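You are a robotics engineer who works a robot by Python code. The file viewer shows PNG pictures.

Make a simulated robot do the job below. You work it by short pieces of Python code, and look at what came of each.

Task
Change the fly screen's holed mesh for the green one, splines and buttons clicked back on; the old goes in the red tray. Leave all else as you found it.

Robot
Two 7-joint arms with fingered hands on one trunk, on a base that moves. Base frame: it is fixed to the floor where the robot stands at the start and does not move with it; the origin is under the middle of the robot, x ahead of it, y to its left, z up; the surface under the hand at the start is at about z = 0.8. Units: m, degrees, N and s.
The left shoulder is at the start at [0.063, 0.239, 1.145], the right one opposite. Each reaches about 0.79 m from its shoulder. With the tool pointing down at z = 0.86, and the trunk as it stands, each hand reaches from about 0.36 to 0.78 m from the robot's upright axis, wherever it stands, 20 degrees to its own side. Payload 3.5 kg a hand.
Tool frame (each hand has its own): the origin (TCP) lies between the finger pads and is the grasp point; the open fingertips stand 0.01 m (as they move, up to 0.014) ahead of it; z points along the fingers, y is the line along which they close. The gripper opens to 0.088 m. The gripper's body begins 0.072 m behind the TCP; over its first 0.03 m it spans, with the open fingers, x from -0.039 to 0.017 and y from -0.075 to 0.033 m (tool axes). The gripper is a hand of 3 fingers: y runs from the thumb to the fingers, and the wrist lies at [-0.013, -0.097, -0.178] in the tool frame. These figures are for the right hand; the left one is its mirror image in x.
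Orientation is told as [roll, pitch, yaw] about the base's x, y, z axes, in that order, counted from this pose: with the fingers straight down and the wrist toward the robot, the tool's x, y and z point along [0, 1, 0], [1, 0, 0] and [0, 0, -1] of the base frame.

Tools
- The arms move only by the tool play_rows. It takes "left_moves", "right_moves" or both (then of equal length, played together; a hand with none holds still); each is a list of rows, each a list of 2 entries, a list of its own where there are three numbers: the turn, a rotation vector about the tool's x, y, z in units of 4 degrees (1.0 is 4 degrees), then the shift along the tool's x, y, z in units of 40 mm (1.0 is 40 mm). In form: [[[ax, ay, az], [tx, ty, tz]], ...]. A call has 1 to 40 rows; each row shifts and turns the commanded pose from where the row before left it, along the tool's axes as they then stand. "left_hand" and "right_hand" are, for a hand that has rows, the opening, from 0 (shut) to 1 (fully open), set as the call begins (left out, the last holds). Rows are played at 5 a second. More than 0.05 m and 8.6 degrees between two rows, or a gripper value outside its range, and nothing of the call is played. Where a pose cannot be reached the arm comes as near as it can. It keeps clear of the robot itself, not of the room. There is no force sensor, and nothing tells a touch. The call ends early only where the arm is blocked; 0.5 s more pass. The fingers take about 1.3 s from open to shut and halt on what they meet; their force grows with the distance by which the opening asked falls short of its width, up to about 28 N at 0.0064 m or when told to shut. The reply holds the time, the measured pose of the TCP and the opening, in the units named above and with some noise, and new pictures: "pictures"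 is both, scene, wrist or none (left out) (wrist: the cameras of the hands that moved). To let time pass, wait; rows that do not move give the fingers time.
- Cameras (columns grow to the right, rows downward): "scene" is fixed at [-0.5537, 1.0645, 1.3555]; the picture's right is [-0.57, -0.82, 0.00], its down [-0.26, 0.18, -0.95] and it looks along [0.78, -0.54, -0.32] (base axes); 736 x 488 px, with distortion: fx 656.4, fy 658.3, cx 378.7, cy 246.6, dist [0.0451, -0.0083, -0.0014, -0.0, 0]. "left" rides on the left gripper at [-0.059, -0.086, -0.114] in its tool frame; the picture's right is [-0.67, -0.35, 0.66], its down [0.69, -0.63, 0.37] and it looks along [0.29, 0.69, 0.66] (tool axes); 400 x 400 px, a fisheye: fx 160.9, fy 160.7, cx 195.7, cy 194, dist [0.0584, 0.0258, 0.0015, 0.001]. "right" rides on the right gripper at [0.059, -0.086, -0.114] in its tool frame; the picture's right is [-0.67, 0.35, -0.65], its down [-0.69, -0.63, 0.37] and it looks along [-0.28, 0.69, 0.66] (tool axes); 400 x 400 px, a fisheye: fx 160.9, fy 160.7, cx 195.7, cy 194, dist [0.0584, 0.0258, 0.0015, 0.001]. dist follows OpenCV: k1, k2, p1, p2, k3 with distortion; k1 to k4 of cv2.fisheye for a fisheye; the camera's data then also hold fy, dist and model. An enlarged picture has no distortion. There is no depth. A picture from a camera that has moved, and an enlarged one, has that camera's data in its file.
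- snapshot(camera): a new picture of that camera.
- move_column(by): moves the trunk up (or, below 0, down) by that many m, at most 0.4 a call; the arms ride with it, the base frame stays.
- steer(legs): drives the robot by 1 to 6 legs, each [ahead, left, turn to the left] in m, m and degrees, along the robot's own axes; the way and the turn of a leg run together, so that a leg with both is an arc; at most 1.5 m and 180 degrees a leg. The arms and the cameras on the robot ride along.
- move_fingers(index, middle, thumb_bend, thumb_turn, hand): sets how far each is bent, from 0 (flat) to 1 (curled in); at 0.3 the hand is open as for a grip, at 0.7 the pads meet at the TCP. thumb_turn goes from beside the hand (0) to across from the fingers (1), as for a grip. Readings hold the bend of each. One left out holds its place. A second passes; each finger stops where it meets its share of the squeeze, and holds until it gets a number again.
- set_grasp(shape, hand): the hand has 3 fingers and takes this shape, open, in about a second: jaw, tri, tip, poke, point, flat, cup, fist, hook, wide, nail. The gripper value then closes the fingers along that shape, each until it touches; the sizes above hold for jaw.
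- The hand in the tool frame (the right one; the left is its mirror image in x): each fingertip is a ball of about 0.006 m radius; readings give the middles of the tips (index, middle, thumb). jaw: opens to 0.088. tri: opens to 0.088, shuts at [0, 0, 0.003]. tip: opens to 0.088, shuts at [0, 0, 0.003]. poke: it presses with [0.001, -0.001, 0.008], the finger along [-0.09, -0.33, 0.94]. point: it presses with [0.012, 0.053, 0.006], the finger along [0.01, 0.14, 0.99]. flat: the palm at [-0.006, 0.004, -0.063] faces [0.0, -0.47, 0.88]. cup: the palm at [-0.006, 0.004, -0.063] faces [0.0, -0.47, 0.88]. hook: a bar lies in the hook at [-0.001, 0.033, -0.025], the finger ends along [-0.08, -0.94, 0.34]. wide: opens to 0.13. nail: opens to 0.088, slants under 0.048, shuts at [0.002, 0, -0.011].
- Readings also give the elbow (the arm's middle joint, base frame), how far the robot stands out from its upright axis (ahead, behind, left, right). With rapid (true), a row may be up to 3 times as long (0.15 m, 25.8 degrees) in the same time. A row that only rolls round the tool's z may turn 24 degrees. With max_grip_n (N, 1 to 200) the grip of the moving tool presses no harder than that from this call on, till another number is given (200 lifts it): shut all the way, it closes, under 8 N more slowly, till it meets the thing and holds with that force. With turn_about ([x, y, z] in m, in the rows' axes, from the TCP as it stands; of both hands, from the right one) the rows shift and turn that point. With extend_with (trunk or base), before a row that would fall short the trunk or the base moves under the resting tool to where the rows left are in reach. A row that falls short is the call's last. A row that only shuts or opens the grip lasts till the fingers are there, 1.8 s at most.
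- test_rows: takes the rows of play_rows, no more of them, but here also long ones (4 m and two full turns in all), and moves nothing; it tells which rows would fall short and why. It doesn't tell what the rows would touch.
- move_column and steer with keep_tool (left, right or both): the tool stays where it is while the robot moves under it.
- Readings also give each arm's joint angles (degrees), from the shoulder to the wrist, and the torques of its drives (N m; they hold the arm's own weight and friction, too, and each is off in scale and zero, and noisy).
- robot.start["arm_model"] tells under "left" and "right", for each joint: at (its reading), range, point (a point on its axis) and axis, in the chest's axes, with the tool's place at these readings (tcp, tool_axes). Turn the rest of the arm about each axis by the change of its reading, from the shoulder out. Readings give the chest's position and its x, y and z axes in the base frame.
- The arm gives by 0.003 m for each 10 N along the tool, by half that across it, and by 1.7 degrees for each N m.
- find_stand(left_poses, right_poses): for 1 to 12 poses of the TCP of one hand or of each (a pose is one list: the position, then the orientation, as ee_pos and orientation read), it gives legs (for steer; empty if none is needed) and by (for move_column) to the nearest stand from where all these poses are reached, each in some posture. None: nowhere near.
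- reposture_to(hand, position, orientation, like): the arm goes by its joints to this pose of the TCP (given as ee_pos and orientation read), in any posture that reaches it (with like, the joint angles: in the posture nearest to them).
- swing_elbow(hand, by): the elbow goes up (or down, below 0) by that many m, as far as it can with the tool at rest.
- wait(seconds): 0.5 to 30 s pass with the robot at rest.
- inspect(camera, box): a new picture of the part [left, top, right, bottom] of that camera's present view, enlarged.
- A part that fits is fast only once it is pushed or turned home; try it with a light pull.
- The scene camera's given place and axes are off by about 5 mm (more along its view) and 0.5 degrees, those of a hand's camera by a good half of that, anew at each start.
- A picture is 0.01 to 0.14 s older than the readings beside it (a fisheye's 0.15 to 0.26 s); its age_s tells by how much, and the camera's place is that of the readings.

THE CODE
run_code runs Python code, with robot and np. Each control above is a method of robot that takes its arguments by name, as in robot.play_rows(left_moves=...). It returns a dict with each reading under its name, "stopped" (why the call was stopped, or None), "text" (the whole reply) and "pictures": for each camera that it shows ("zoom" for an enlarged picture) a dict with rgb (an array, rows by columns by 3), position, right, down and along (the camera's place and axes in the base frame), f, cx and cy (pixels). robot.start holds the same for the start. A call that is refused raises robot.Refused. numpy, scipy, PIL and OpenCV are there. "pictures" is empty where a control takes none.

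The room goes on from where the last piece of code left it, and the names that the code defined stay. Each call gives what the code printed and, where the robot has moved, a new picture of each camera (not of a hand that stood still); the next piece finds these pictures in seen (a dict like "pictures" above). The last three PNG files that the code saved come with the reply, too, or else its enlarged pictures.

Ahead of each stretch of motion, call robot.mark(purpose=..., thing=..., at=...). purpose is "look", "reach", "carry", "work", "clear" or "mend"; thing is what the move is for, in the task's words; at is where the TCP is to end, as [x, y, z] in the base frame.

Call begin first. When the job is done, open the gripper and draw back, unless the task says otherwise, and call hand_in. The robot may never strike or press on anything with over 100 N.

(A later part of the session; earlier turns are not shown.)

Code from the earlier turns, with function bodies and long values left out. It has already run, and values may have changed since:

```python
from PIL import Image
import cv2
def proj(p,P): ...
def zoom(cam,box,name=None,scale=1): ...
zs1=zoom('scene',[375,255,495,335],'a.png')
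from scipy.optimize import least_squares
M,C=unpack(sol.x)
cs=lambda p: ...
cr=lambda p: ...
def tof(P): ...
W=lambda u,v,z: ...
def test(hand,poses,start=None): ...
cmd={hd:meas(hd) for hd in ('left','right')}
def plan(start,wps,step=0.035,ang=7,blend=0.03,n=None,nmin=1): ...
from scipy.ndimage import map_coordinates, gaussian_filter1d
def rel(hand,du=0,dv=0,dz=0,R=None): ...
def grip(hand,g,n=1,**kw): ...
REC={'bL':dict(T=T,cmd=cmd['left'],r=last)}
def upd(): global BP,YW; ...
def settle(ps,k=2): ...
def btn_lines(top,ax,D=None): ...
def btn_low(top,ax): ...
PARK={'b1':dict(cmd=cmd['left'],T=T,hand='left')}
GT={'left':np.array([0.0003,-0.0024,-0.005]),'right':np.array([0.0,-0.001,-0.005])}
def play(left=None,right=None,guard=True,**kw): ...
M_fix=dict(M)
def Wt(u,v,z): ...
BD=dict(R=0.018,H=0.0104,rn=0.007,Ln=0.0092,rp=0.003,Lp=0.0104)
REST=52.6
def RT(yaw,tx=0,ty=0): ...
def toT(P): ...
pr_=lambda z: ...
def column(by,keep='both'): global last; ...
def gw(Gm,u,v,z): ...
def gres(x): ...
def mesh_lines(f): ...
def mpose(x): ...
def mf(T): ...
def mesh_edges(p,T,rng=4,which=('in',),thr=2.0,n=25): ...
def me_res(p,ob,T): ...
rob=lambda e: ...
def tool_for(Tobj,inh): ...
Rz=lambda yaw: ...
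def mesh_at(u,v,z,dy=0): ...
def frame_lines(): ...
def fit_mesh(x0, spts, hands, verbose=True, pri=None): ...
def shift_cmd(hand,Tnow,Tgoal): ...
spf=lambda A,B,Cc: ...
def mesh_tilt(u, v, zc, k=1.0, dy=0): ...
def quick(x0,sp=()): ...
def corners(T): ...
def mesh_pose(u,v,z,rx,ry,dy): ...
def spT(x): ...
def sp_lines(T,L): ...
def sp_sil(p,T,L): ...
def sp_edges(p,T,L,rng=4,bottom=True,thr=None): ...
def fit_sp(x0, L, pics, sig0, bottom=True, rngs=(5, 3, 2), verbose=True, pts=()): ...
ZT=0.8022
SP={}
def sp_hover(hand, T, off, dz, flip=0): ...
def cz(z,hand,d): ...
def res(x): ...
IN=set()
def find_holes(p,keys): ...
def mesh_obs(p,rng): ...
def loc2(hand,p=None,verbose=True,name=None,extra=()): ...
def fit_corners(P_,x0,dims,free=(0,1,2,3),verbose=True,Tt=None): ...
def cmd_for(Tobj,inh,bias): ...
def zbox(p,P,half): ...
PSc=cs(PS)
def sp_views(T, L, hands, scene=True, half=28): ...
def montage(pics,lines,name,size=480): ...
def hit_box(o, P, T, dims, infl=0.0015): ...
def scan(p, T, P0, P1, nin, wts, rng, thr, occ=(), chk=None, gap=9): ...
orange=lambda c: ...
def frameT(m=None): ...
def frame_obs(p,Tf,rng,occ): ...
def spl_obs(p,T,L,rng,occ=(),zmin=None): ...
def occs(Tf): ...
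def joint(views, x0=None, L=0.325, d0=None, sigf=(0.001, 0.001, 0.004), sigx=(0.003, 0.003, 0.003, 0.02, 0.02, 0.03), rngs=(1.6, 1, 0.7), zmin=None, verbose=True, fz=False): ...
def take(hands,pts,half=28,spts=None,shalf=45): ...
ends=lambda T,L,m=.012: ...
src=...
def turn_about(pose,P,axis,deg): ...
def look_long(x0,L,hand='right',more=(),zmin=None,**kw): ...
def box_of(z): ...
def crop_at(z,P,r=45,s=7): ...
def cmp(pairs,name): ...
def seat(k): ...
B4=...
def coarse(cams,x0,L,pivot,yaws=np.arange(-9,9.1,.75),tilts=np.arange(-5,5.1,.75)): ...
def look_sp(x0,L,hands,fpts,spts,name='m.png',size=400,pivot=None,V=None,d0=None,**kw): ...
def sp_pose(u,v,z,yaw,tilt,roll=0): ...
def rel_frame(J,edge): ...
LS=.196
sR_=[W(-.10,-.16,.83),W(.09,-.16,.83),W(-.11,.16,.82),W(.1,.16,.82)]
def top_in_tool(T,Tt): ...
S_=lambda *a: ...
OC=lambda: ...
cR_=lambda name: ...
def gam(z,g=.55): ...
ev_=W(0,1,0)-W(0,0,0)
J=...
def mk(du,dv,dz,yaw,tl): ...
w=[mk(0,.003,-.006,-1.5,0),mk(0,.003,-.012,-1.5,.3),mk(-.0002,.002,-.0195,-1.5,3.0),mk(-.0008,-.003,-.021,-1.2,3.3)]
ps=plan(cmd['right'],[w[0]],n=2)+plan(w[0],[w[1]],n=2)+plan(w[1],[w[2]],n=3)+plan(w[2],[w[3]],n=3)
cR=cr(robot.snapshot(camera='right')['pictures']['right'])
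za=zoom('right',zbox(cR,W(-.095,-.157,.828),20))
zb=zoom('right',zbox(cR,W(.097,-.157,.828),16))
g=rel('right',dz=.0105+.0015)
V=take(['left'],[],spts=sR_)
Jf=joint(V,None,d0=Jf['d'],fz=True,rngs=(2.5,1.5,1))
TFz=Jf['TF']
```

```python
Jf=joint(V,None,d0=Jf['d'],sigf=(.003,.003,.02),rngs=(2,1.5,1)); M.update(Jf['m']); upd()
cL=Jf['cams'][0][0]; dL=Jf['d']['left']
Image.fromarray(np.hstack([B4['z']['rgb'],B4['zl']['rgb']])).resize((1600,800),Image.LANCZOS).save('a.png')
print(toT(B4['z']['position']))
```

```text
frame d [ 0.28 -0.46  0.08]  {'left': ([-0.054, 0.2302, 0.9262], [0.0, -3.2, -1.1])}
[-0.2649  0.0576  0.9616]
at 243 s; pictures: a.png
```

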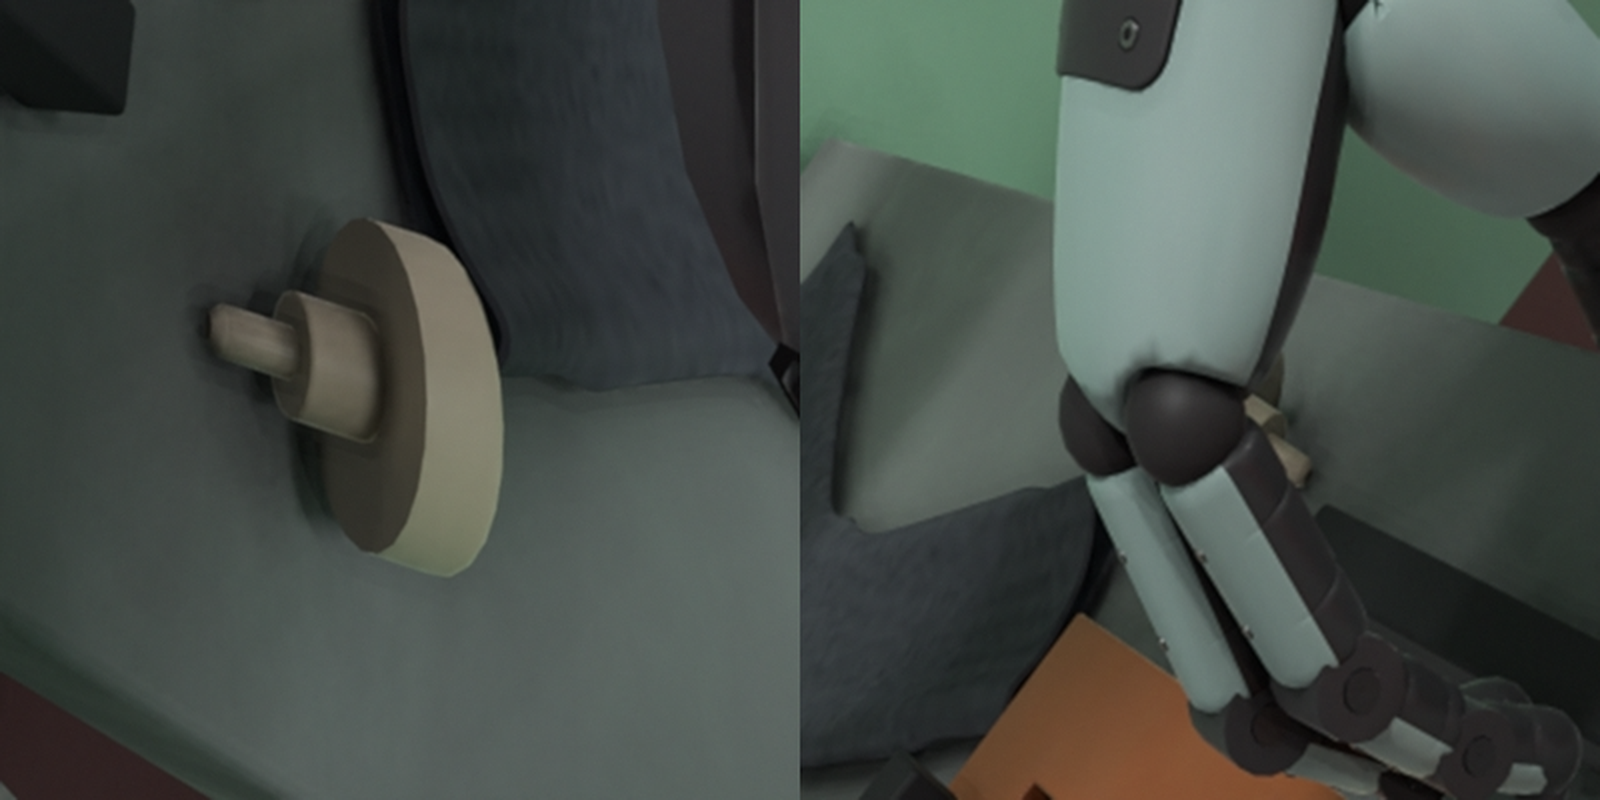

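```python
def cream(c): return c[0]>.97*c[1] and c[1]>1.07*c[2] and c[0]<1.33*c[1] and c[0]>55
_t=np.linspace(0,2*np.pi,180,endpoint=False)
def ring(r,z): return np.stack([r*np.cos(_t),r*np.sin(_t),np.full_like(_t,-z)],1)
def btn_parts():
    R,H,rn,Ln,rp,Lp=[BD[k] for k in ('R','H','rn','Ln','rp','Lp')]
    return [('c',np.vstack([ring(R-.0012,0),ring(R-.00035,.00035),ring(R,.0012),ring(R,H)])),('n',np.vstack([ring(rn,H),ring(rn,H+Ln)])),('p',np.vstack([ring(rp,H+Ln),ring(rp,H+Ln+Lp-.0012),ring(rp-.001,H+Ln+Lp)]))]
def btn_obs(p,T,L,rng,occ=(),zmin=None):
    if (T[0]-p['position'])@np.array(p['along'])<.03: return []
    H_,W_=p['rgb'].shape[:2]; hulls=[]
    for nm,Pl in btn_parts():
        uv=proj(p,T[0]+Pl@T[1].T).astype(np.float32); idx=cv2.convexHull(uv,returnPoints=False)[:,0]; hulls.append((nm,Pl[idx],uv[idx]))
    size=np.ptp(hulls[0][2],axis=0).max(); gap=max(2.5,size/28); rgb=p['rgb'].astype(float); out=[]; s=np.arange(-rng-3,rng+3.01,.1)
    for k,(nm,Pl,uv) in enumerate(hulls):
        seg=np.roll(uv,-1,0)-uv; ln=np.linalg.norm(seg,axis=1); cum=np.r_[0,np.cumsum(ln)]; cen=uv.mean(0); g=gap*(1 if nm=='c' else .5)
        for t in np.arange(0,cum[-1],g):
            i=min(np.searchsorted(cum,t,'right')-1,len(uv)-1); f=(t-cum[i])/max(ln[i],1e-9); q=uv[i]+f*seg[i]; P=Pl[i]+f*(Pl[(i+1)%len(uv)]-Pl[i])
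            if any(cv2.pointPolygonTest(o[2],(float(q[0]),float(q[1])),True)>-max(2.5,size/40) for j,o in enumerate(hulls) if j!=k): continue
            m=rng+4
            if not(m<q[0]<W_-1-m and m<q[1]<H_-1-m): continue
            Pw=T[0]+T[1]@P
            if zmin is not None and Pw[2]<zmin: continue
            if any(hit_box(np.array(p['position']),Pw[None],Tb,dm,.0005)[0] for Tb,dm in occ): continue
            dv=seg[i]/max(ln[i],1e-9); nr=np.array([-dv[1],dv[0]]); nr*=np.sign(nr@(cen-q)); q=proj(p,Pw)[0]
            pr=0
            for o_ in (-1,0,1):
                xy=q+s[:,None]*nr+o_*dv; pr=pr+np.stack([map_coordinates(rgb[...,c],[xy[:,1],xy[:,0]],order=1,mode='nearest') for c in range(3)],1)/3
            gr=np.linalg.norm(gaussian_filter1d(pr,7,order=1,axis=0)*10,axis=1); best=None
            for j in range(30,len(s)-30):
                if gr[j]>4 and gr[j]>=gr[j-1] and gr[j]>gr[j+1] and cream(pr[j+25]) and not cream(pr[j-25]):
                    sc=gr[j]/(1+(s[j]/rng)**2)
                    if best is None or sc>best[0]: best=(sc,j)
            if best: out.append((P,q+s[best[1]]*nr,nr,'b'+nm))
    return out
src2=src.replace('def joint(','def jointb(').replace("spl_obs(q,spT(y[:6]),L,rng,zmin=zmin)","btn_obs(q,spT(y[:6]),L,rng,occ=oc,zmin=zmin)").replace("[(spT(y[:6]),(SW,L,SH))]","[((y[:3]-spT(y[:6])[1][:,2]*.005,spT(y[:6])[1]),(.036,.036,.012)),((y[:3]-spT(y[:6])[1][:,2]*.02,spT(y[:6])[1]),(.014,.014,.02))]")
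src2=src2.replace("scams=None):","scams=None,ground=None):").replace("            return np.concatenate(r)","            if ground is not None:\n                T_=spT(y[:6]); r.append([(btn_low(T_[0],-T_[1][:,2])[0]-ground)/.0012,(np.degrees(np.arccos(T_[1][2,2]))-REST)/1.0])\n            return np.concatenate(r)")
src2=src2.replace("if has: print('spline mid',lf(T[0]),'yaw',round(np.degrees(y[3]-m['yaw']),2),'tilt',np.round(np.degrees(y[4:6]),2),'top ends',lf(T[0]+T[1]@[0,-L/2,SH/2]),lf(T[0]+T[1]@[0,L/2,SH/2]))",
 "if has: ax=-Tf[1].T@T[1][:,2]; print('button top',lf(T[0]),'pin tip',lf(T[0]-T[1][:,2]*.03),'lean %.1f toward %.1f'%(np.degrees(np.arccos(-ax[2])),np.degrees(np.arctan2(ax[1],ax[0]))),'low',np.round(btn_low(T[0],-T[1][:,2]),4))")
exec(src2)
def bx(top,ax):  # pose numbers for a button with its pin along ax
    z=-np.array(ax)/np.linalg.norm(ax); v=np.cross([0,0,1],z); n=np.linalg.norm(v); rv=v/n*np.arctan2(n,z[2]) if n>1e-9 else v; return np.r_[top,0,rv[:2]]
def lean(az,t=REST): a=M_fix['yaw']+np.radians(az); t=np.radians(t); return np.array([np.sin(t)*np.cos(a),np.sin(t)*np.sin(a),-np.cos(t)])
blines=lambda T:btn_lines(T[0],-T[1][:,2])
for k in ('b1','b2','b3','b4'):
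    hd='right' if k=='b4' else 'left'; Tt=PARK[k]['T']; print(k,np.round(toT(Tt[0]+Tt[1]@GT[hd]),4))
x0=bx(PARK['b4']['T'][0]+PARK['b4']['T'][1]@GT['right']-[0,0,.001],lean(100))
zl=zoom('left',zbox(cL,x0[:3],14))
pics=[(B4['z'],0),(cz(zl,'left',dL),0)]; montage(pics,blines(spT(x0)),'m.png',600)
```

```text
b1 [-0.0778  0.3141  0.8183]
b2 [-0.077   0.3877  0.8224]
b3 [-0.0766  0.4707  0.8211]
b4 [-0.1904 -0.2144  0.8252]
at 243 s; pictures: m.png
```

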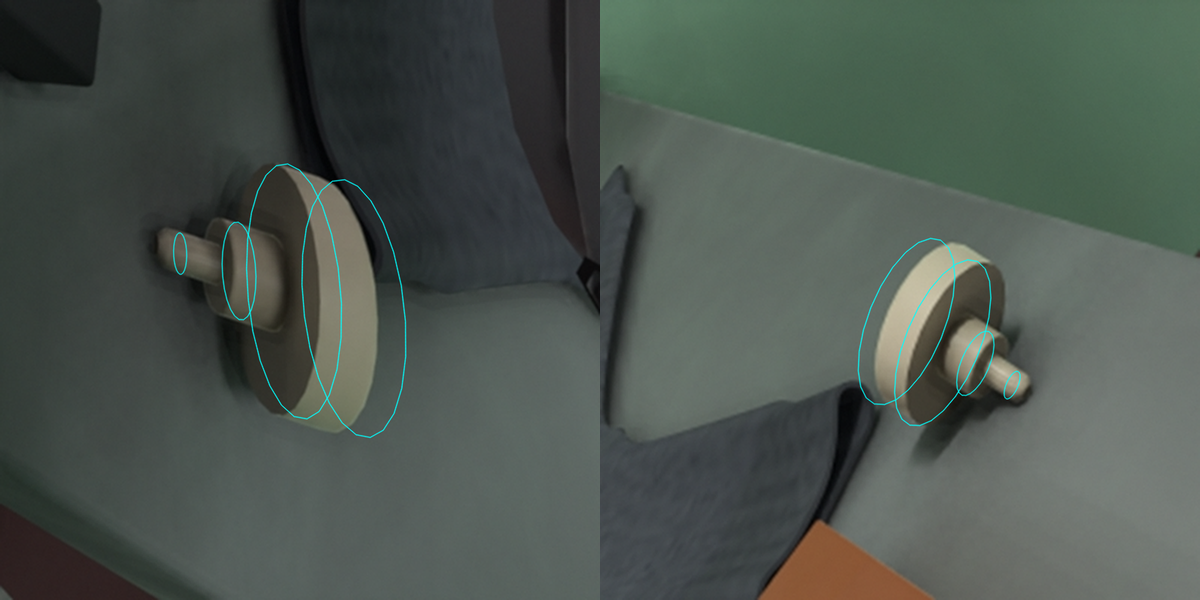

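```python
def fit_b(pics,x0,sig=(.005,.005,.005,1e-5,.2,.2),rngs=(.005,.003,.0015,.001),ground=None,verbose=True,occ=(),zmin=None):
    x0=np.array(x0,float); x=x0.copy()
    for r in rngs:
        ppm=[p_['f']/np.linalg.norm(x[:3]-p_['position'])/max(.3,((x[:3]-p_['position'])@p_['along']/np.linalg.norm(x[:3]-p_['position'])))**(0 if 'dist' in p_ else 1.3) for p_,_ in pics]
        ob=[btn_obs(p_,spT(x),0,max(1.5,r*k),occ,zmin) for (p_,_),k in zip(pics,ppm)]
        def res(x):
            T=spT(x); rr=[.5*rob(me_res(p_,o,T)/(k*max(.00025,r*.25))) for (p_,_),o,k in zip(pics,ob,ppm) if o]+[(x-x0)/np.array(sig)]
            if ground is not None: rr.append([(btn_low(T[0],-T[1][:,2])[0]-ground)/.001,(np.degrees(np.arccos(T[1][2,2]))-REST)/.8])
            return np.concatenate(rr)
        x=least_squares(res,x,x_scale=[.001]*3+[.02]*3).x
    T=spT(x); ax=-Rz(-M_fix['yaw'])@T[1][:,2]
    if verbose: print('top T',np.round(toT(T[0]),4),'lean %.1f toward %.1f'%(np.degrees(np.arccos(-ax[2])),np.degrees(np.arctan2(ax[1],ax[0]))),'low',np.round(btn_low(T[0],-T[1][:,2]),4),[(len(o),round(float(np.median(np.abs(me_res(p_,o,T))))/k*1000,2)) for (p_,_),o,k in zip(pics,ob,ppm) if o])
    return x,T
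BT={}
x0[:3]+=Wt(0,.003,-.003)-Wt(0,0,0)
BT['b4']=fit_b(pics,x0); montage(pics,blines(BT['b4'][1]),'m.png',500)
allp=[];LN=[]
for k in ('b1','b2','b3'):
    x0=bx(PARK[k]['T'][0]+PARK[k]['T'][1]@GT['left'],lean(-10)); x0[2]=.8205
    pics=[(cs(zoom('scene',zbox(PSc,x0[:3],28))),0)]
    uv=proj(cL,x0[:3])[0]
    if np.hypot(*(uv-[cL['cx'],cL['cy']]))<180: pics.append((cz(zoom('left',zbox(cL,x0[:3],30)),'left',dL),0))
    BT[k]=fit_b(pics,x0,rngs=(.008,.005,.003,.0015,.001),sig=(.01,.01,.005,1e-5,.3,.3),ground=ZT); allp+=pics; LN+=blines(BT[k][1])
montage(allp,LN,'m2.png',400)
```

```text
top T [-0.1921 -0.2098  0.8234] lean 49.8 toward 97.7 low [0.8033 0.8023] [(51, np.float64(0.16)), (85, np.float64(0.13))]
top T [-0.0801  0.3121  0.8225] lean 52.9 toward -2.3 low [0.8022 0.8025] [(77, np.float64(0.13)), (77, np.float64(0.19))]
top T [-0.0717  0.3954  0.8219] lean 52.4 toward -19.4 low [0.8015 0.8017] [(80, np.float64(0.09))]
top T [-0.0698  0.47    0.822 ] lean 52.4 toward -8.3 low [0.8017 0.8018] [(82, np.float64(0.1))]
at 243 s; pictures: m.png, m2.png
```

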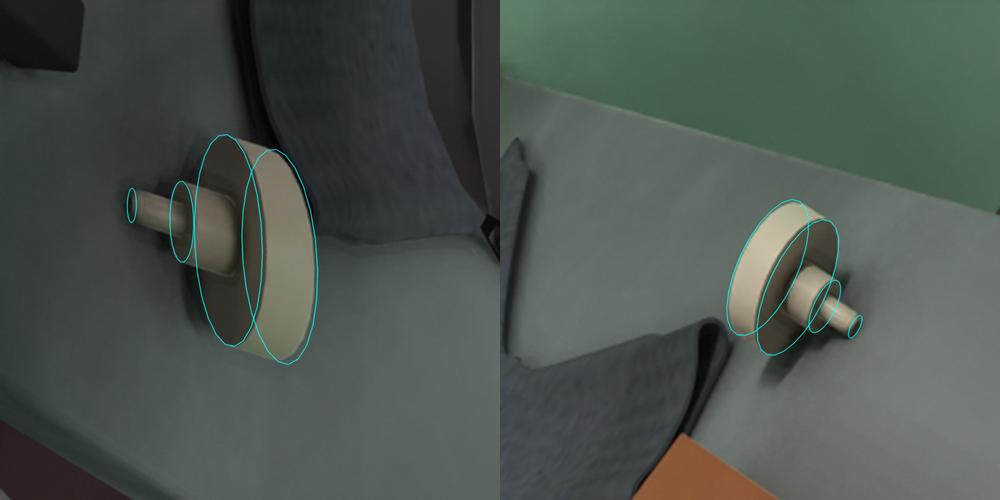

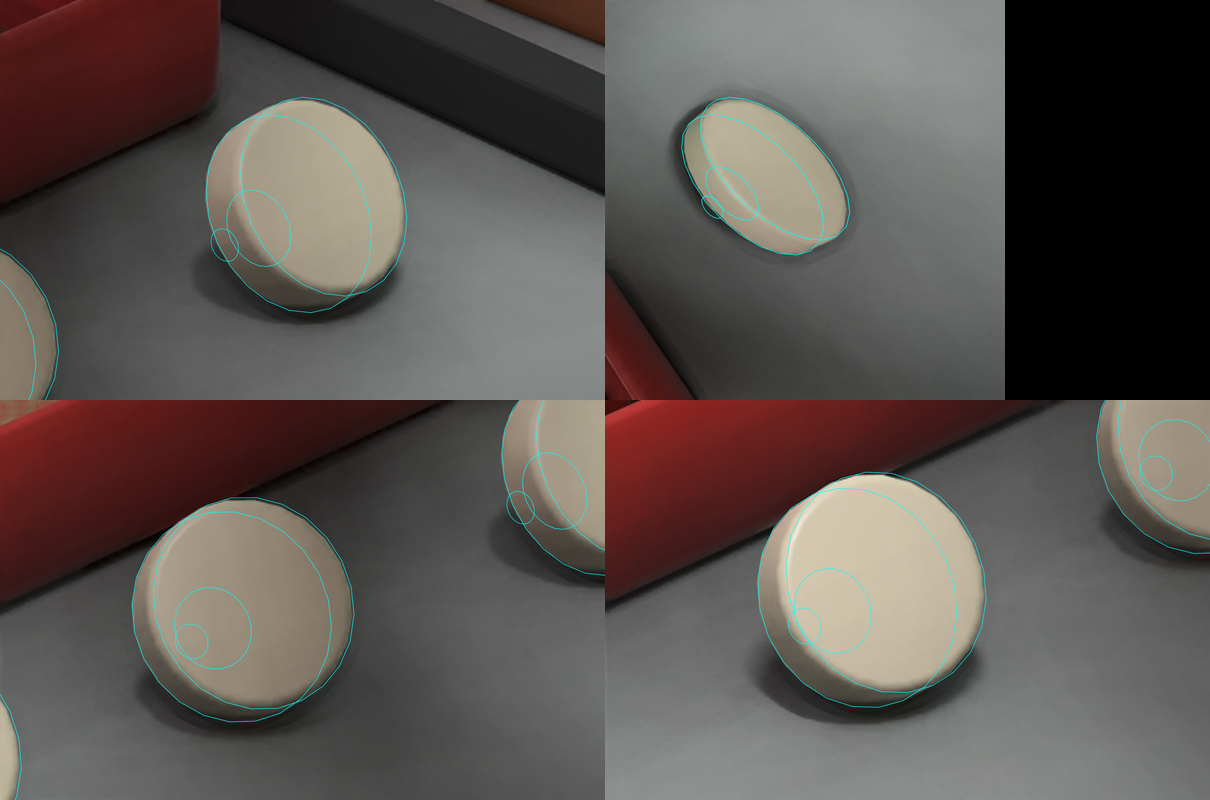

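```python
def btn_tool(hand,T,top_z,back=0,up=0,yaw_off=0):
    # tool along the button's axis, closing across the level diameter
    ax=-T[1][:,2]; az=np.degrees(np.arctan2(ax[1],ax[0])-M_fix['yaw']); t=np.degrees(np.arccos(-ax[2]))
    R=RT(az-90,0,t); G=np.array([GT[hand][0],GT[hand][1],top_z])
    return T[0]-R@G-back*R[:,2]+[0,0,up],R
pre4=btn_tool('right',BT['b4'][1],-.0048,back=.03,up=.006); print(toT(pre4[0]),pre4[1][:,2]@-BT['b4'][1][1][:,2])
TL_=SP['L'][1]; hL=sp_hover('left',TL_,0,.026,flip=-180); hL=(hL[0]+[0,.002,0],hL[1])
pR=plan(cmd['right'],[rel('right',dz=.05),(Wt(-.12,-.24,.905),RT(42,0,22)),(pre4[0]-.02*pre4[1][:,2]+[0,0,.01],pre4[1]),pre4],step=.03,ang=8,blend=.025)
pL=plan(cmd['left'],[hL],step=.02)
print(len(pR),len(pL),test('right',pR,cmd['right']))
```

```text
[-0.1892 -0.228   0.8466] 1.0
16 6 every row is in reach
right fingertips at the last pose, as now bent (base frame): [[0.289, -0.17, 0.848], [0.295, -0.178, 0.837], [0.278, -0.178, 0.845]]
at 243 s; pictures: scene
```

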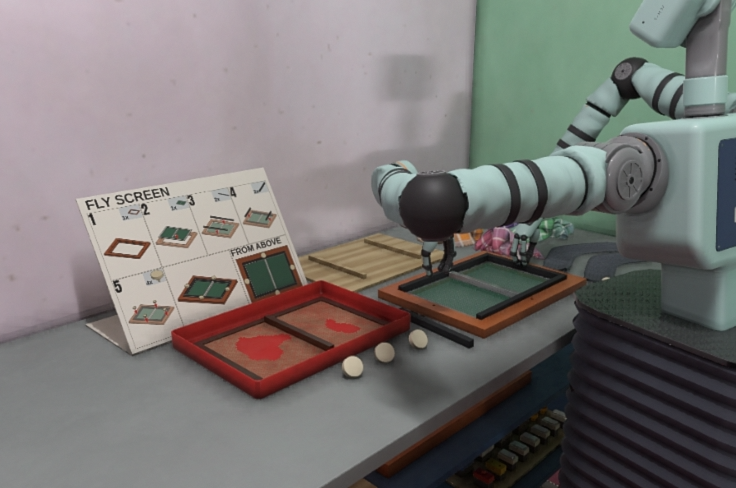

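```python
robot.mark(purpose='reach',thing='left short spline (left hand); right-hand button (right hand)',at=[float(v) for v in hL[0]-[0,0,.026]])
pL=plan(cmd['left'],[hL],n=10)
play(left=pL,right=settle(pR),rg=.6,lg=.28)
sL_=[W(-.10,.17,.83),W(.09,.16,.83),W(-.11,-.12,.82),W(.06,-.16,.82)]
x0=SP['L'][0].copy()
J=look_sp(x0,LS,['left','right'],[],[ends(TL_,LS)[0]]+sL_[1:],d0={'left':dL},rngs=(2.5,1.5,1,.8),sigx=(.004,.004,.002,.04,1e-4,1e-4),size=400)
print(top_in_tool(J['T'],J['tool']['left']))
```

```text
left uvz [-0.0526  0.2342  0.8428] rpy [-0.1, -0.2, -83.7] err_mm [ 0.7 -1.  -0.4] rot [-0.2  0.1  0.2] w 0.0252 
  tips [[-0.0049, 0.0194, 0.0036], [0.0107, 0.0184, 0.0021], [0.0002, -0.0189, 0.0018]] 
  q [6.8, 79.9, -17.0, 115.4, -91.2, 68.7, 94.4] tq [5.13, 9.84, 6.03, 1.42, 0.26, -0.02, 0.08] elb [0.088, 0.5357, 1.079]
right uvz [-0.1904 -0.2283  0.846 ] rpy [51.0, 0.3, 18.8] err_mm [-1.8  1.5 -0.6] rot [1.1 0.7 1. ] w 0.0525 
  tips [[0.0054, 0.0315, 0.0038], [-0.0097, 0.0334, 0.0027], [0.0002, -0.0332, 0.0027]] 
  q [40.8, 90.1, -83.4, 135.1, -90.2, -7.6, -150.8] tq [5.52, 6.57, 3.29, 2.07, 0.07, -0.33, 0.08] elb [0.1412, -0.5301, 1.1355]
t 247.8 stopped None chest [0.0132, -0.0152, 1.1517]
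frame d [ 0.14 -0.15 -0.  ]  {'left': ([-0.0532, 0.2324, 0.8424], [0.6, -3.1, -0.9]), 'right': ([-0.1913, -0.2285, 0.8467], [-2.4, 1.0, 0.1])}
spline mid [-0.0527  0.2349  0.8104] yaw 86.18 tilt [-0.  0.] top ends [0.0451 0.2284 0.8183] [-0.1505  0.2414  0.8183]
[ 0.0004 -0.0026  0.0241]
at 248 s; pictures: scene, right, left, m.png
```

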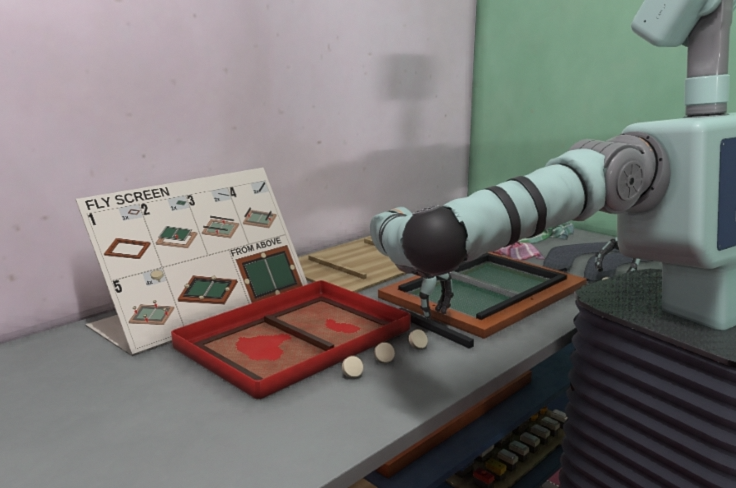

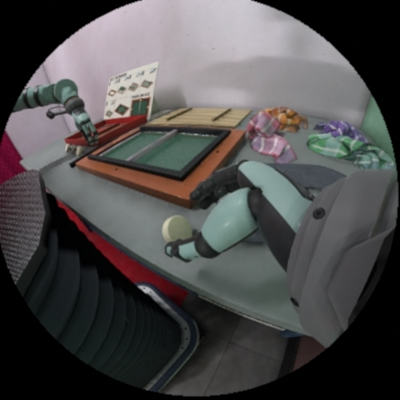

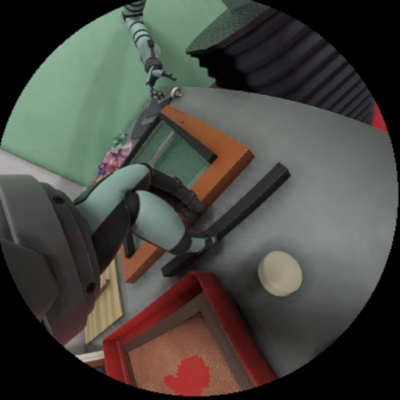

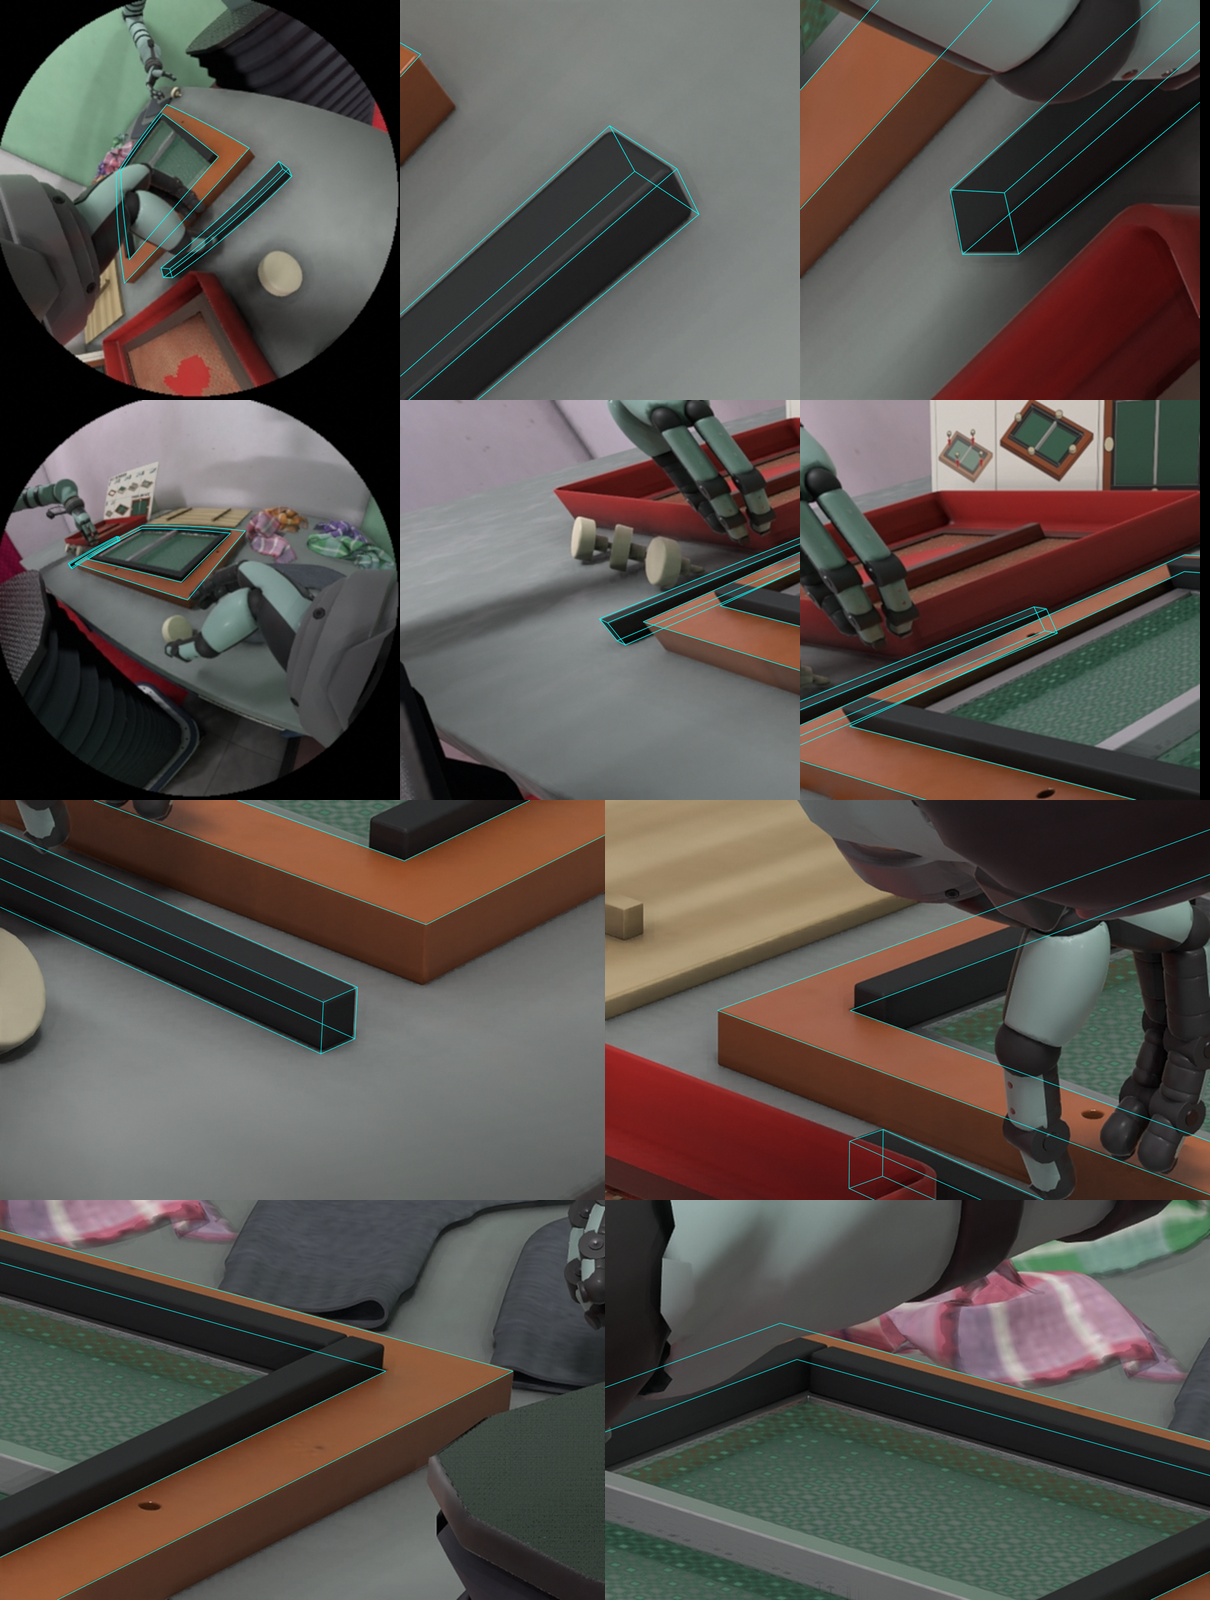

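```python
M.update(J['m']); upd(); T=J['T']; Tl=J['tool']['left']; cL=J['cams'][0][0]
BT['b1']=fit_b([(cz(zoom('left',zbox(cL,BT['b1'][0][:3],35)),'left',J['d']['left']),0),(cs(zoom('scene',zbox(PSc,BT['b1'][0][:3],28))),0)],BT['b1'][0],ground=ZT,rngs=(.003,.0015,.001))
e=top_in_tool(T,Tl)
g=(cmd['left'][0]+Tl[1]@(e-np.array([.0008,-.0012,-.002])),cmd['left'][1])
play(left=settle(plan(cmd['left'],[(g[0]+[0,0,.014],g[1]),g],n=5,blend=.004),2))
J=look_sp(J['x'],LS,['left'],[],[ends(T,LS)[0]]+sL_[1:3],d0=J['d'],rngs=(1.5,1,.8),sigx=(.0005,.0005,.0005,.003,1e-4,1e-4),size=300)
T=J['T']; Tl=J['tool']['left']; print(top_in_tool(T,Tl)); zoom('left',[165,180,245,260],'zc.png',1);
```

```text
top T [-0.0797  0.3119  0.8223] lean 53.3 toward -2.7 low [0.8019 0.8024] [(86, np.float64(0.13)), (77, np.float64(0.12))]
left uvz [-0.0542  0.236   0.8161] rpy [0.0, -0.3, -83.8] err_mm [-0.4 -1.  -1. ] rot [-0.3 -0.   0.1] w 0.0252 
  tips [[-0.0049, 0.0194, 0.0036], [0.0107, 0.0184, 0.0021], [0.0002, -0.0189, 0.0018]] 
  q [7.2, 77.2, -20.1, 113.0, -93.1, 67.4, 92.7] tq [4.97, 10.62, 5.78, 1.75, 0.31, 0.02, 0.08] elb [0.092, 0.5303, 1.0666]
t 249.2 stopped None chest [0.0131, -0.0152, 1.1517]
frame d [-0.03  0.08  0.02]  {'left': ([-0.0541, 0.2339, 0.8166], [-0.0, -3.0, -0.5])}
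spline mid [-0.0526  0.2351  0.8105] yaw 86.21 tilt [-0.  0.] top ends [0.0452 0.2286 0.8185] [-0.1504  0.2416  0.8184]
[ 0.0014 -0.0013 -0.0019]
at 249 s; pictures: scene, left, m.png, zc.png
```

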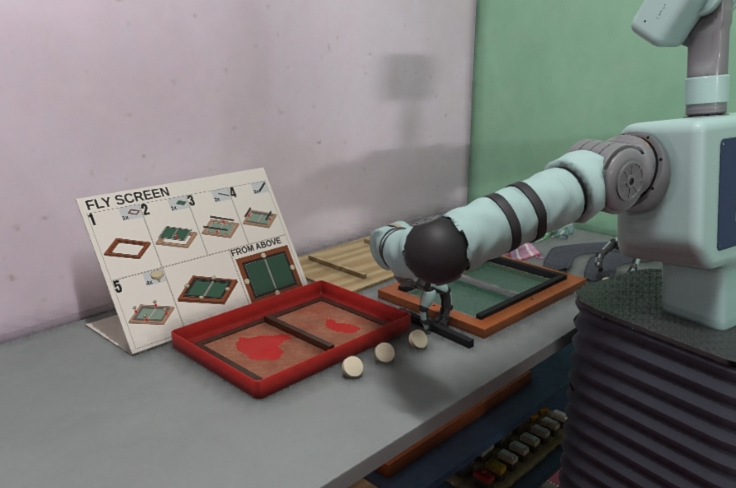

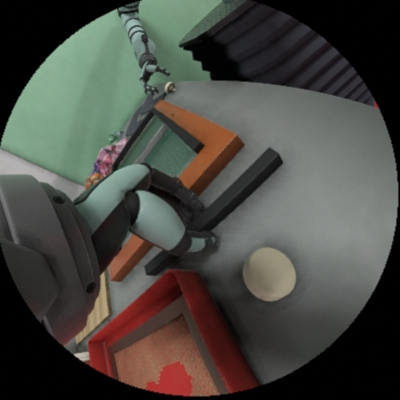

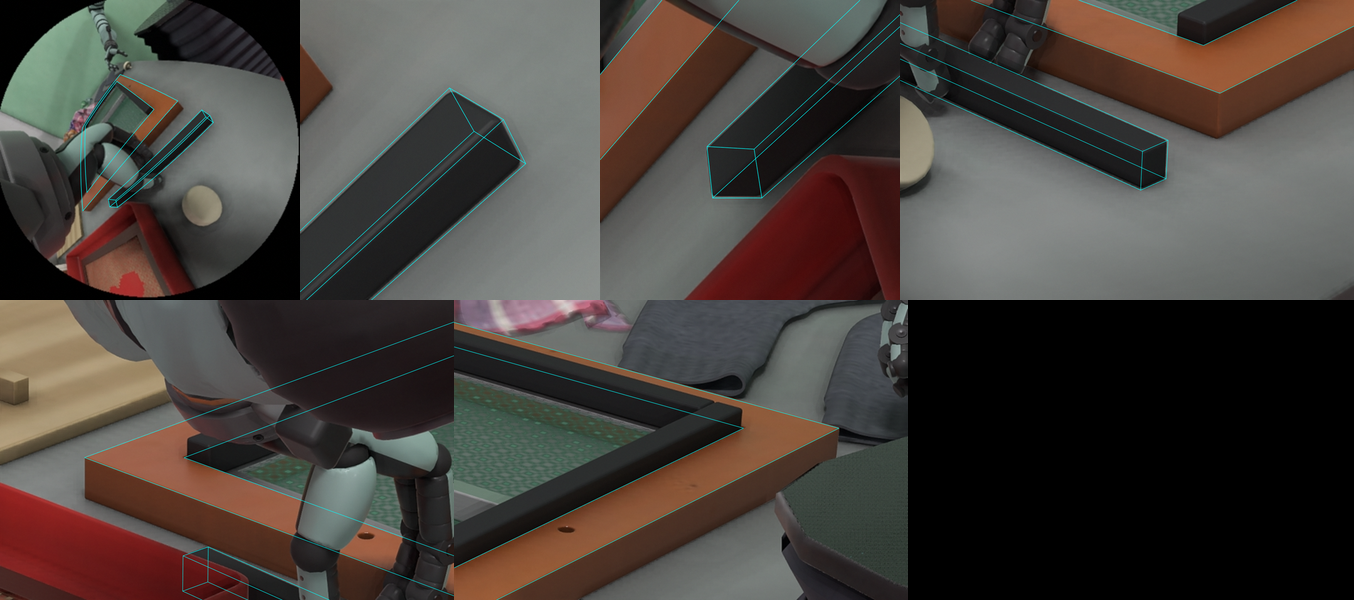

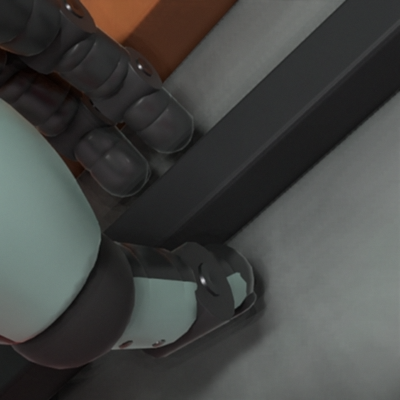

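```python
import inspect as _i
print(REC['sL'])
inh=(Tl[1].T@(T[0]-Tl[0]),Tl[1].T@T[1]); bias=Tl[0]-cmd['left'][0]
hov=cmd_for(sp_pose(.003,.150,.8465,90,-3),inh,bias)
print(inh,bias,hov)
up=rel('left',0,0,.042)
ps=plan(cmd['left'],[up,hov],step=.03,ang=6,blend=.015)
for p in ps: print(tof(p[0]))
print(test('left',ps))
print(sL_)
```

```text
{'T': (array([0.4073, 0.2348, 0.8299]), array([[ 0.9863,  0.1652, -0.0018],
       [ 0.1652, -0.9863,  0.0022],
       [-0.0015, -0.0025, -1.    ]])), 'TL': (array([0.4071, 0.2355, 0.83  ]), array([[ 0.9862,  0.1655, -0.0015],
       [ 0.1654, -0.9862,  0.0039],
       [-0.0008, -0.0041, -1.    ]])), 'cmd': (array([0.4081, 0.2367, 0.8302]), array([[ 0.9863,  0.165 ,  0.    ],
       [ 0.165 , -0.9863,  0.    ],
       [ 0.    ,  0.    , -1.    ]])), 'z0': {'position': array([0.335 , 0.3095, 0.9445]), 'right': array([-0.7191,  0.2347, -0.6541]), 'down': array([ 0.5718,  0.7347, -0.365 ]), 'along': array([ 0.3949, -0.6365, -0.6625]), 'f': 160.9, 'cx': 195.7, 'cy': 194.0, 'fy': 160.7, 'dist': array([0.0584, 0.0258, 0.0015, 0.001 ]), 'model': 'fisheye', 'age_s': 0.256, 'rgb': array([[[0, 1, 2],
        [1, 1, 2],
        [0, 0, 0],
        ...,
        [0, 0, 0],
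        [0, 0, 0],
        [0, 0, 0]],

       [[0, 0, 1],
        [0, 0, 0],
        [0, 0, 0],
        ...,
        [0, 0, 0],
        [0, 0, 0],
        [0, 0, 0]],

       [[0, 0, 0],
        [0, 0, 0],
        [0, 0, 0],
        ...,
        [0, 0, 0],
        [0, 0, 0],
        [0, 1, 0]],

       ...,

       [[0, 0, 0],
        [1, 0, 0],
        [1, 0, 0],
        ...,
        [0, 0, 0],
        [0, 0, 0],
        [0, 0, 1]],

       [[0, 0, 0],
        [0, 0, 0],
        [1, 0, 0],
        ...,
        [0, 0, 0],
        [0, 1, 0],
        [0, 1, 2]],

       [[0, 0, 0],
        [0, 0, 0],
        [1, 0, 0],
        ...,
        [0, 0, 0],
        [0, 0, 0],
        [0, 1, 2]]], shape=(400, 400, 3), dtype=uint8)}}
(array([ 0.0014, -0.0013,  0.006 ]), array([[ 0.0037, -1.0001, -0.0021],
       [-1.    , -0.0035,  0.0041],
       [-0.0043,  0.002 , -0.9999]])) [-0.     -0.003  -0.0005] (array([0.4111, 0.2317, 0.853 ]), array([[ 0.9839,  0.1716,  0.0504],
       [ 0.1718, -0.9851,  0.0043],
       [ 0.0503,  0.0042, -0.9986]]))
[-0.0536  0.2369  0.8272]
[-0.0534  0.2366  0.8484]
[-0.0425  0.2198  0.8579]
[-0.0289  0.1988  0.8564]
[-0.0152  0.1778  0.8549]
[-0.0036  0.16    0.8536]
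[0.0018 0.1516 0.853 ]
every row is in reach
left fingertips at the last pose, as now bent (base frame): [[0.41, 0.212, 0.849], [0.424, 0.216, 0.851], [0.408, 0.25, 0.851]]
[array([0.3075, 0.2328, 0.83  ]), array([0.4964, 0.2549, 0.83  ]), array([ 0.3464, -0.0547,  0.82  ]), array([ 0.5207, -0.0655,  0.82  ])]
at 249 s; pictures: scene
```

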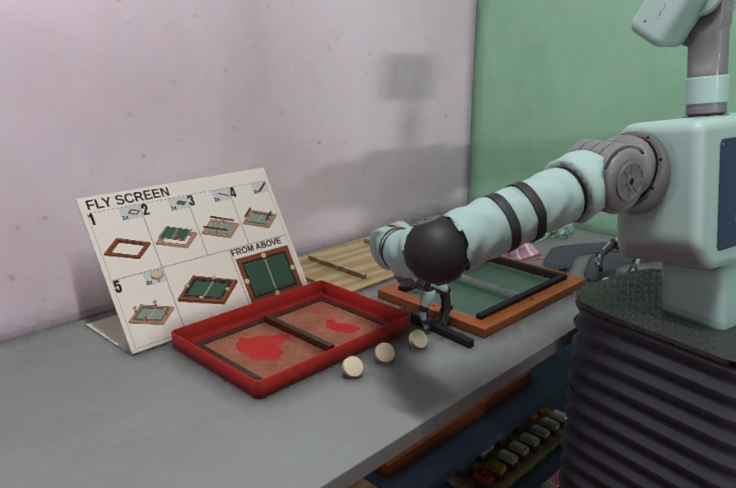

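```python
robot.mark(purpose='carry',thing='left short spline',at=[float(x) for x in hov[0]])
grip('left',0.09,1)
r=play(left=settle(ps,3))
Th=sp_pose(.003,.150,.8465,90,-3)
import scipy.spatial.transform as _st
x0=np.array([*Th[0],M['yaw']+np.pi/2,np.radians(-3),0])
print(J['x'],x0)
J2=look_sp(x0,LS,['left','right'],[],sL_,d0=J['d'],rngs=(2.5,1.5,1,.8),sigx=(.004,.004,.003,.04,.04,.03))
```

```text
left uvz [-0.0541  0.2361  0.8161] rpy [-0.1, -0.3, -83.8] err_mm [-0.3 -0.9 -1. ] rot [-0.3  0.1  0.1] w 0.0112 
  tips [[-0.0006, 0.0098, 0.0021], [0.0093, 0.0097, 0.0018], [-0.0002, -0.0107, 0.0018]] 
  q [7.2, 77.2, -20.1, 113.0, -93.0, 67.4, 92.7] tq [5.19, 10.03, 6.08, 1.63, 0.28, 0.02, 0.04] elb [0.092, 0.5303, 1.0666]
t 250.5 stopped None chest [0.0132, -0.0152, 1.1517]
left uvz [0.0017 0.1514 0.8534] rpy [2.9, -0.1, -80.3] err_mm [-0.1 -0.3  0.4] rot [ 0.1  0.  -0.2] w 0.0112 
  tips [[-0.0039, 0.0091, 0.0028], [0.0092, 0.01, 0.0016], [0.0003, -0.0118, 0.0014]] 
  q [27.3, 68.6, -28.9, 113.7, -106.2, 70.1, 112.9] tq [7.53, 8.32, 5.99, 1.82, 0.23, -0.13, 0.02] elb [0.16, 0.5067, 1.0409]
t 252.7 stopped None chest [0.0135, -0.0154, 1.1517]
[ 0.3432  0.3048  0.8105  1.674  -0.      0.    ] [ 0.4125  0.2303  0.8465  1.74   -0.0524  0.    ]
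frame d [-0.12  0.16  0.02]  {'left': ([0.0021, 0.1489, 0.8532], [0.5, -2.5, 0.2]), 'right': ([-0.1909, -0.2278, 0.8468], [-2.2, 1.9, 0.2])}
spline mid [0.0043 0.1519 0.8475] yaw 89.72 tilt [-3.11  2.11] top ends [0.1017 0.1518 0.8607] [-0.094   0.1525  0.8501]
at 253 s; pictures: scene, left, m.png
```

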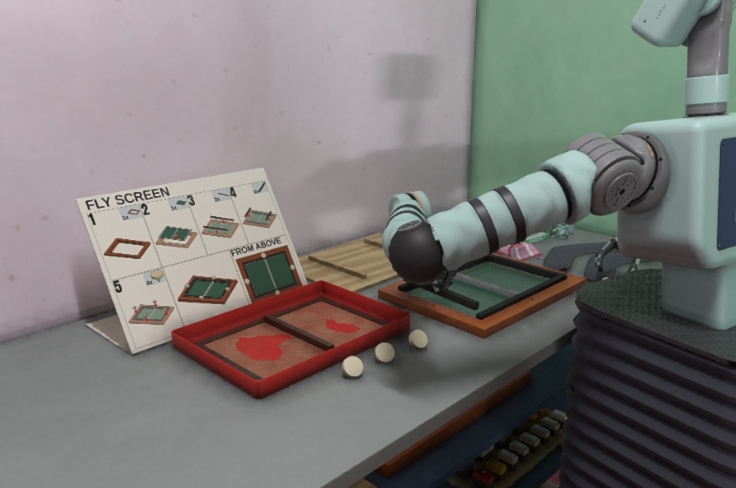

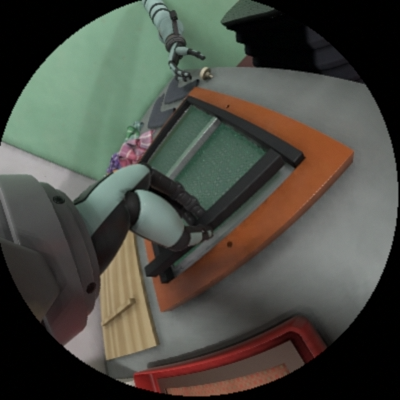

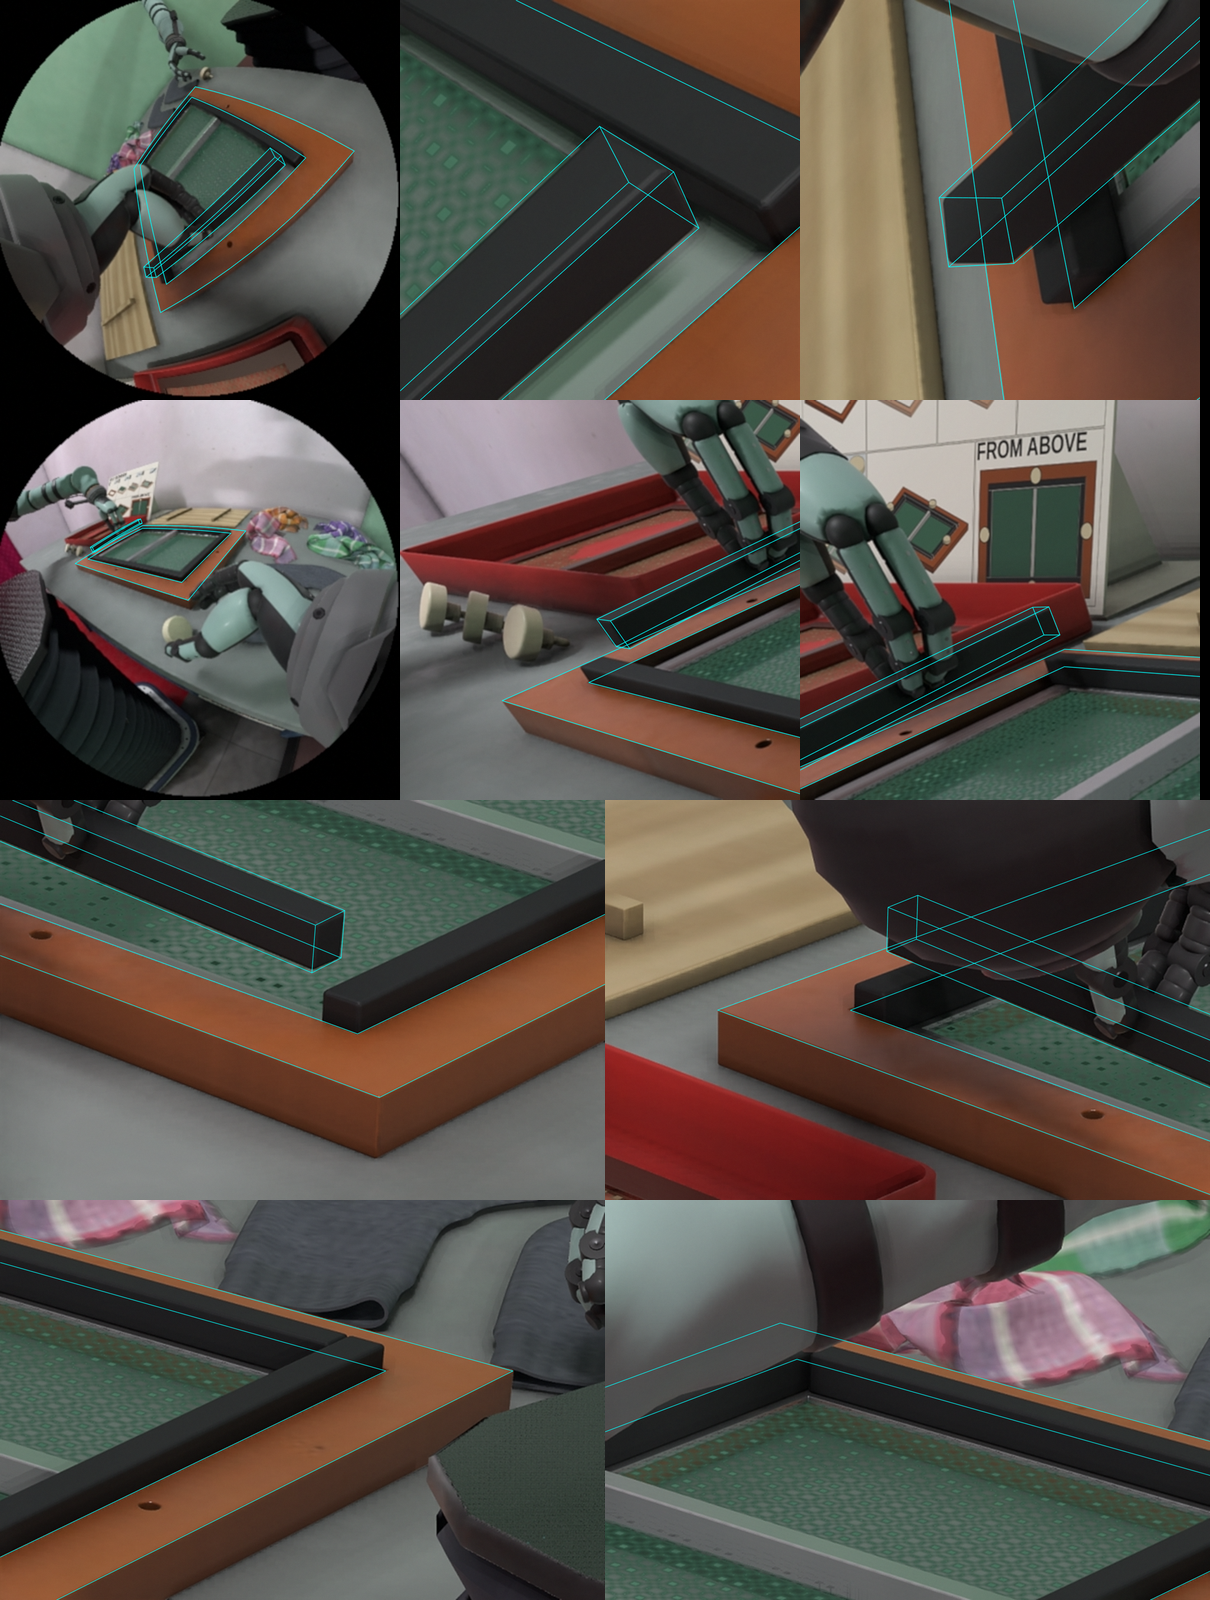

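```python
J=J2
M.update(J['m']); upd()
goals=[sp_pose(.0028,.1525,.8378,90,-2.5),sp_pose(-.0004,.1528,.8374,90,-2.5),sp_pose(-.0003,.1532,.8275,90,-.5),sp_pose(0,.1558,.8255,90,0)]
cs_=[shift_cmd('left',J['T'],g) for g in goals]
for c in cs_: print(tof(c[0]))
print(test('left',cs_))
robot.mark(purpose='carry',thing='left short spline',at=[float(x) for x in cs_[-1][0]])
rows=plan(cmd['left'],[cs_[0]],step=.006)+[cs_[1]]+plan(cs_[1],[cs_[2]],step=.004)+[cs_[3]]
r=play(left=settle(rows,2))
cmp([(zs1,[375,255,495,335],(-.097,.155,.826)),(zs1,[375,255,495,335],(.097,.155,.826))],'c.png')
```

```text
[0.0006 0.1519 0.8433]
[-0.0026  0.1522  0.8429]
[-0.0023  0.1526  0.8331]
[-0.002   0.1552  0.8311]
every row is in reach
left fingertips at the last pose, as now bent (base frame): [[0.404, 0.225, 0.827], [0.417, 0.226, 0.828], [0.404, 0.246, 0.829]]
left uvz [-0.0024  0.1557  0.8303] rpy [-0.1, 2.0, -79.6] err_mm [-0.5  0.4 -0.8] rot [ 0.1 -0.1  0.3] w 0.0102 
  tips [[-0.0064, 0.0084, 0.0028], [0.009, 0.01, 0.0032], [0.0003, -0.0118, 0.0014]] 
  q [28.2, 67.2, -32.1, 111.2, -107.9, 71.5, 113.2] tq [7.31, 8.97, 5.63, 1.86, 0.22, 0.22, 0.08] elb [0.1629, 0.4986, 1.0346]
t 255.4 stopped None chest [0.0136, -0.0155, 1.1517]
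at 255 s; pictures: scene, left, c.png
```

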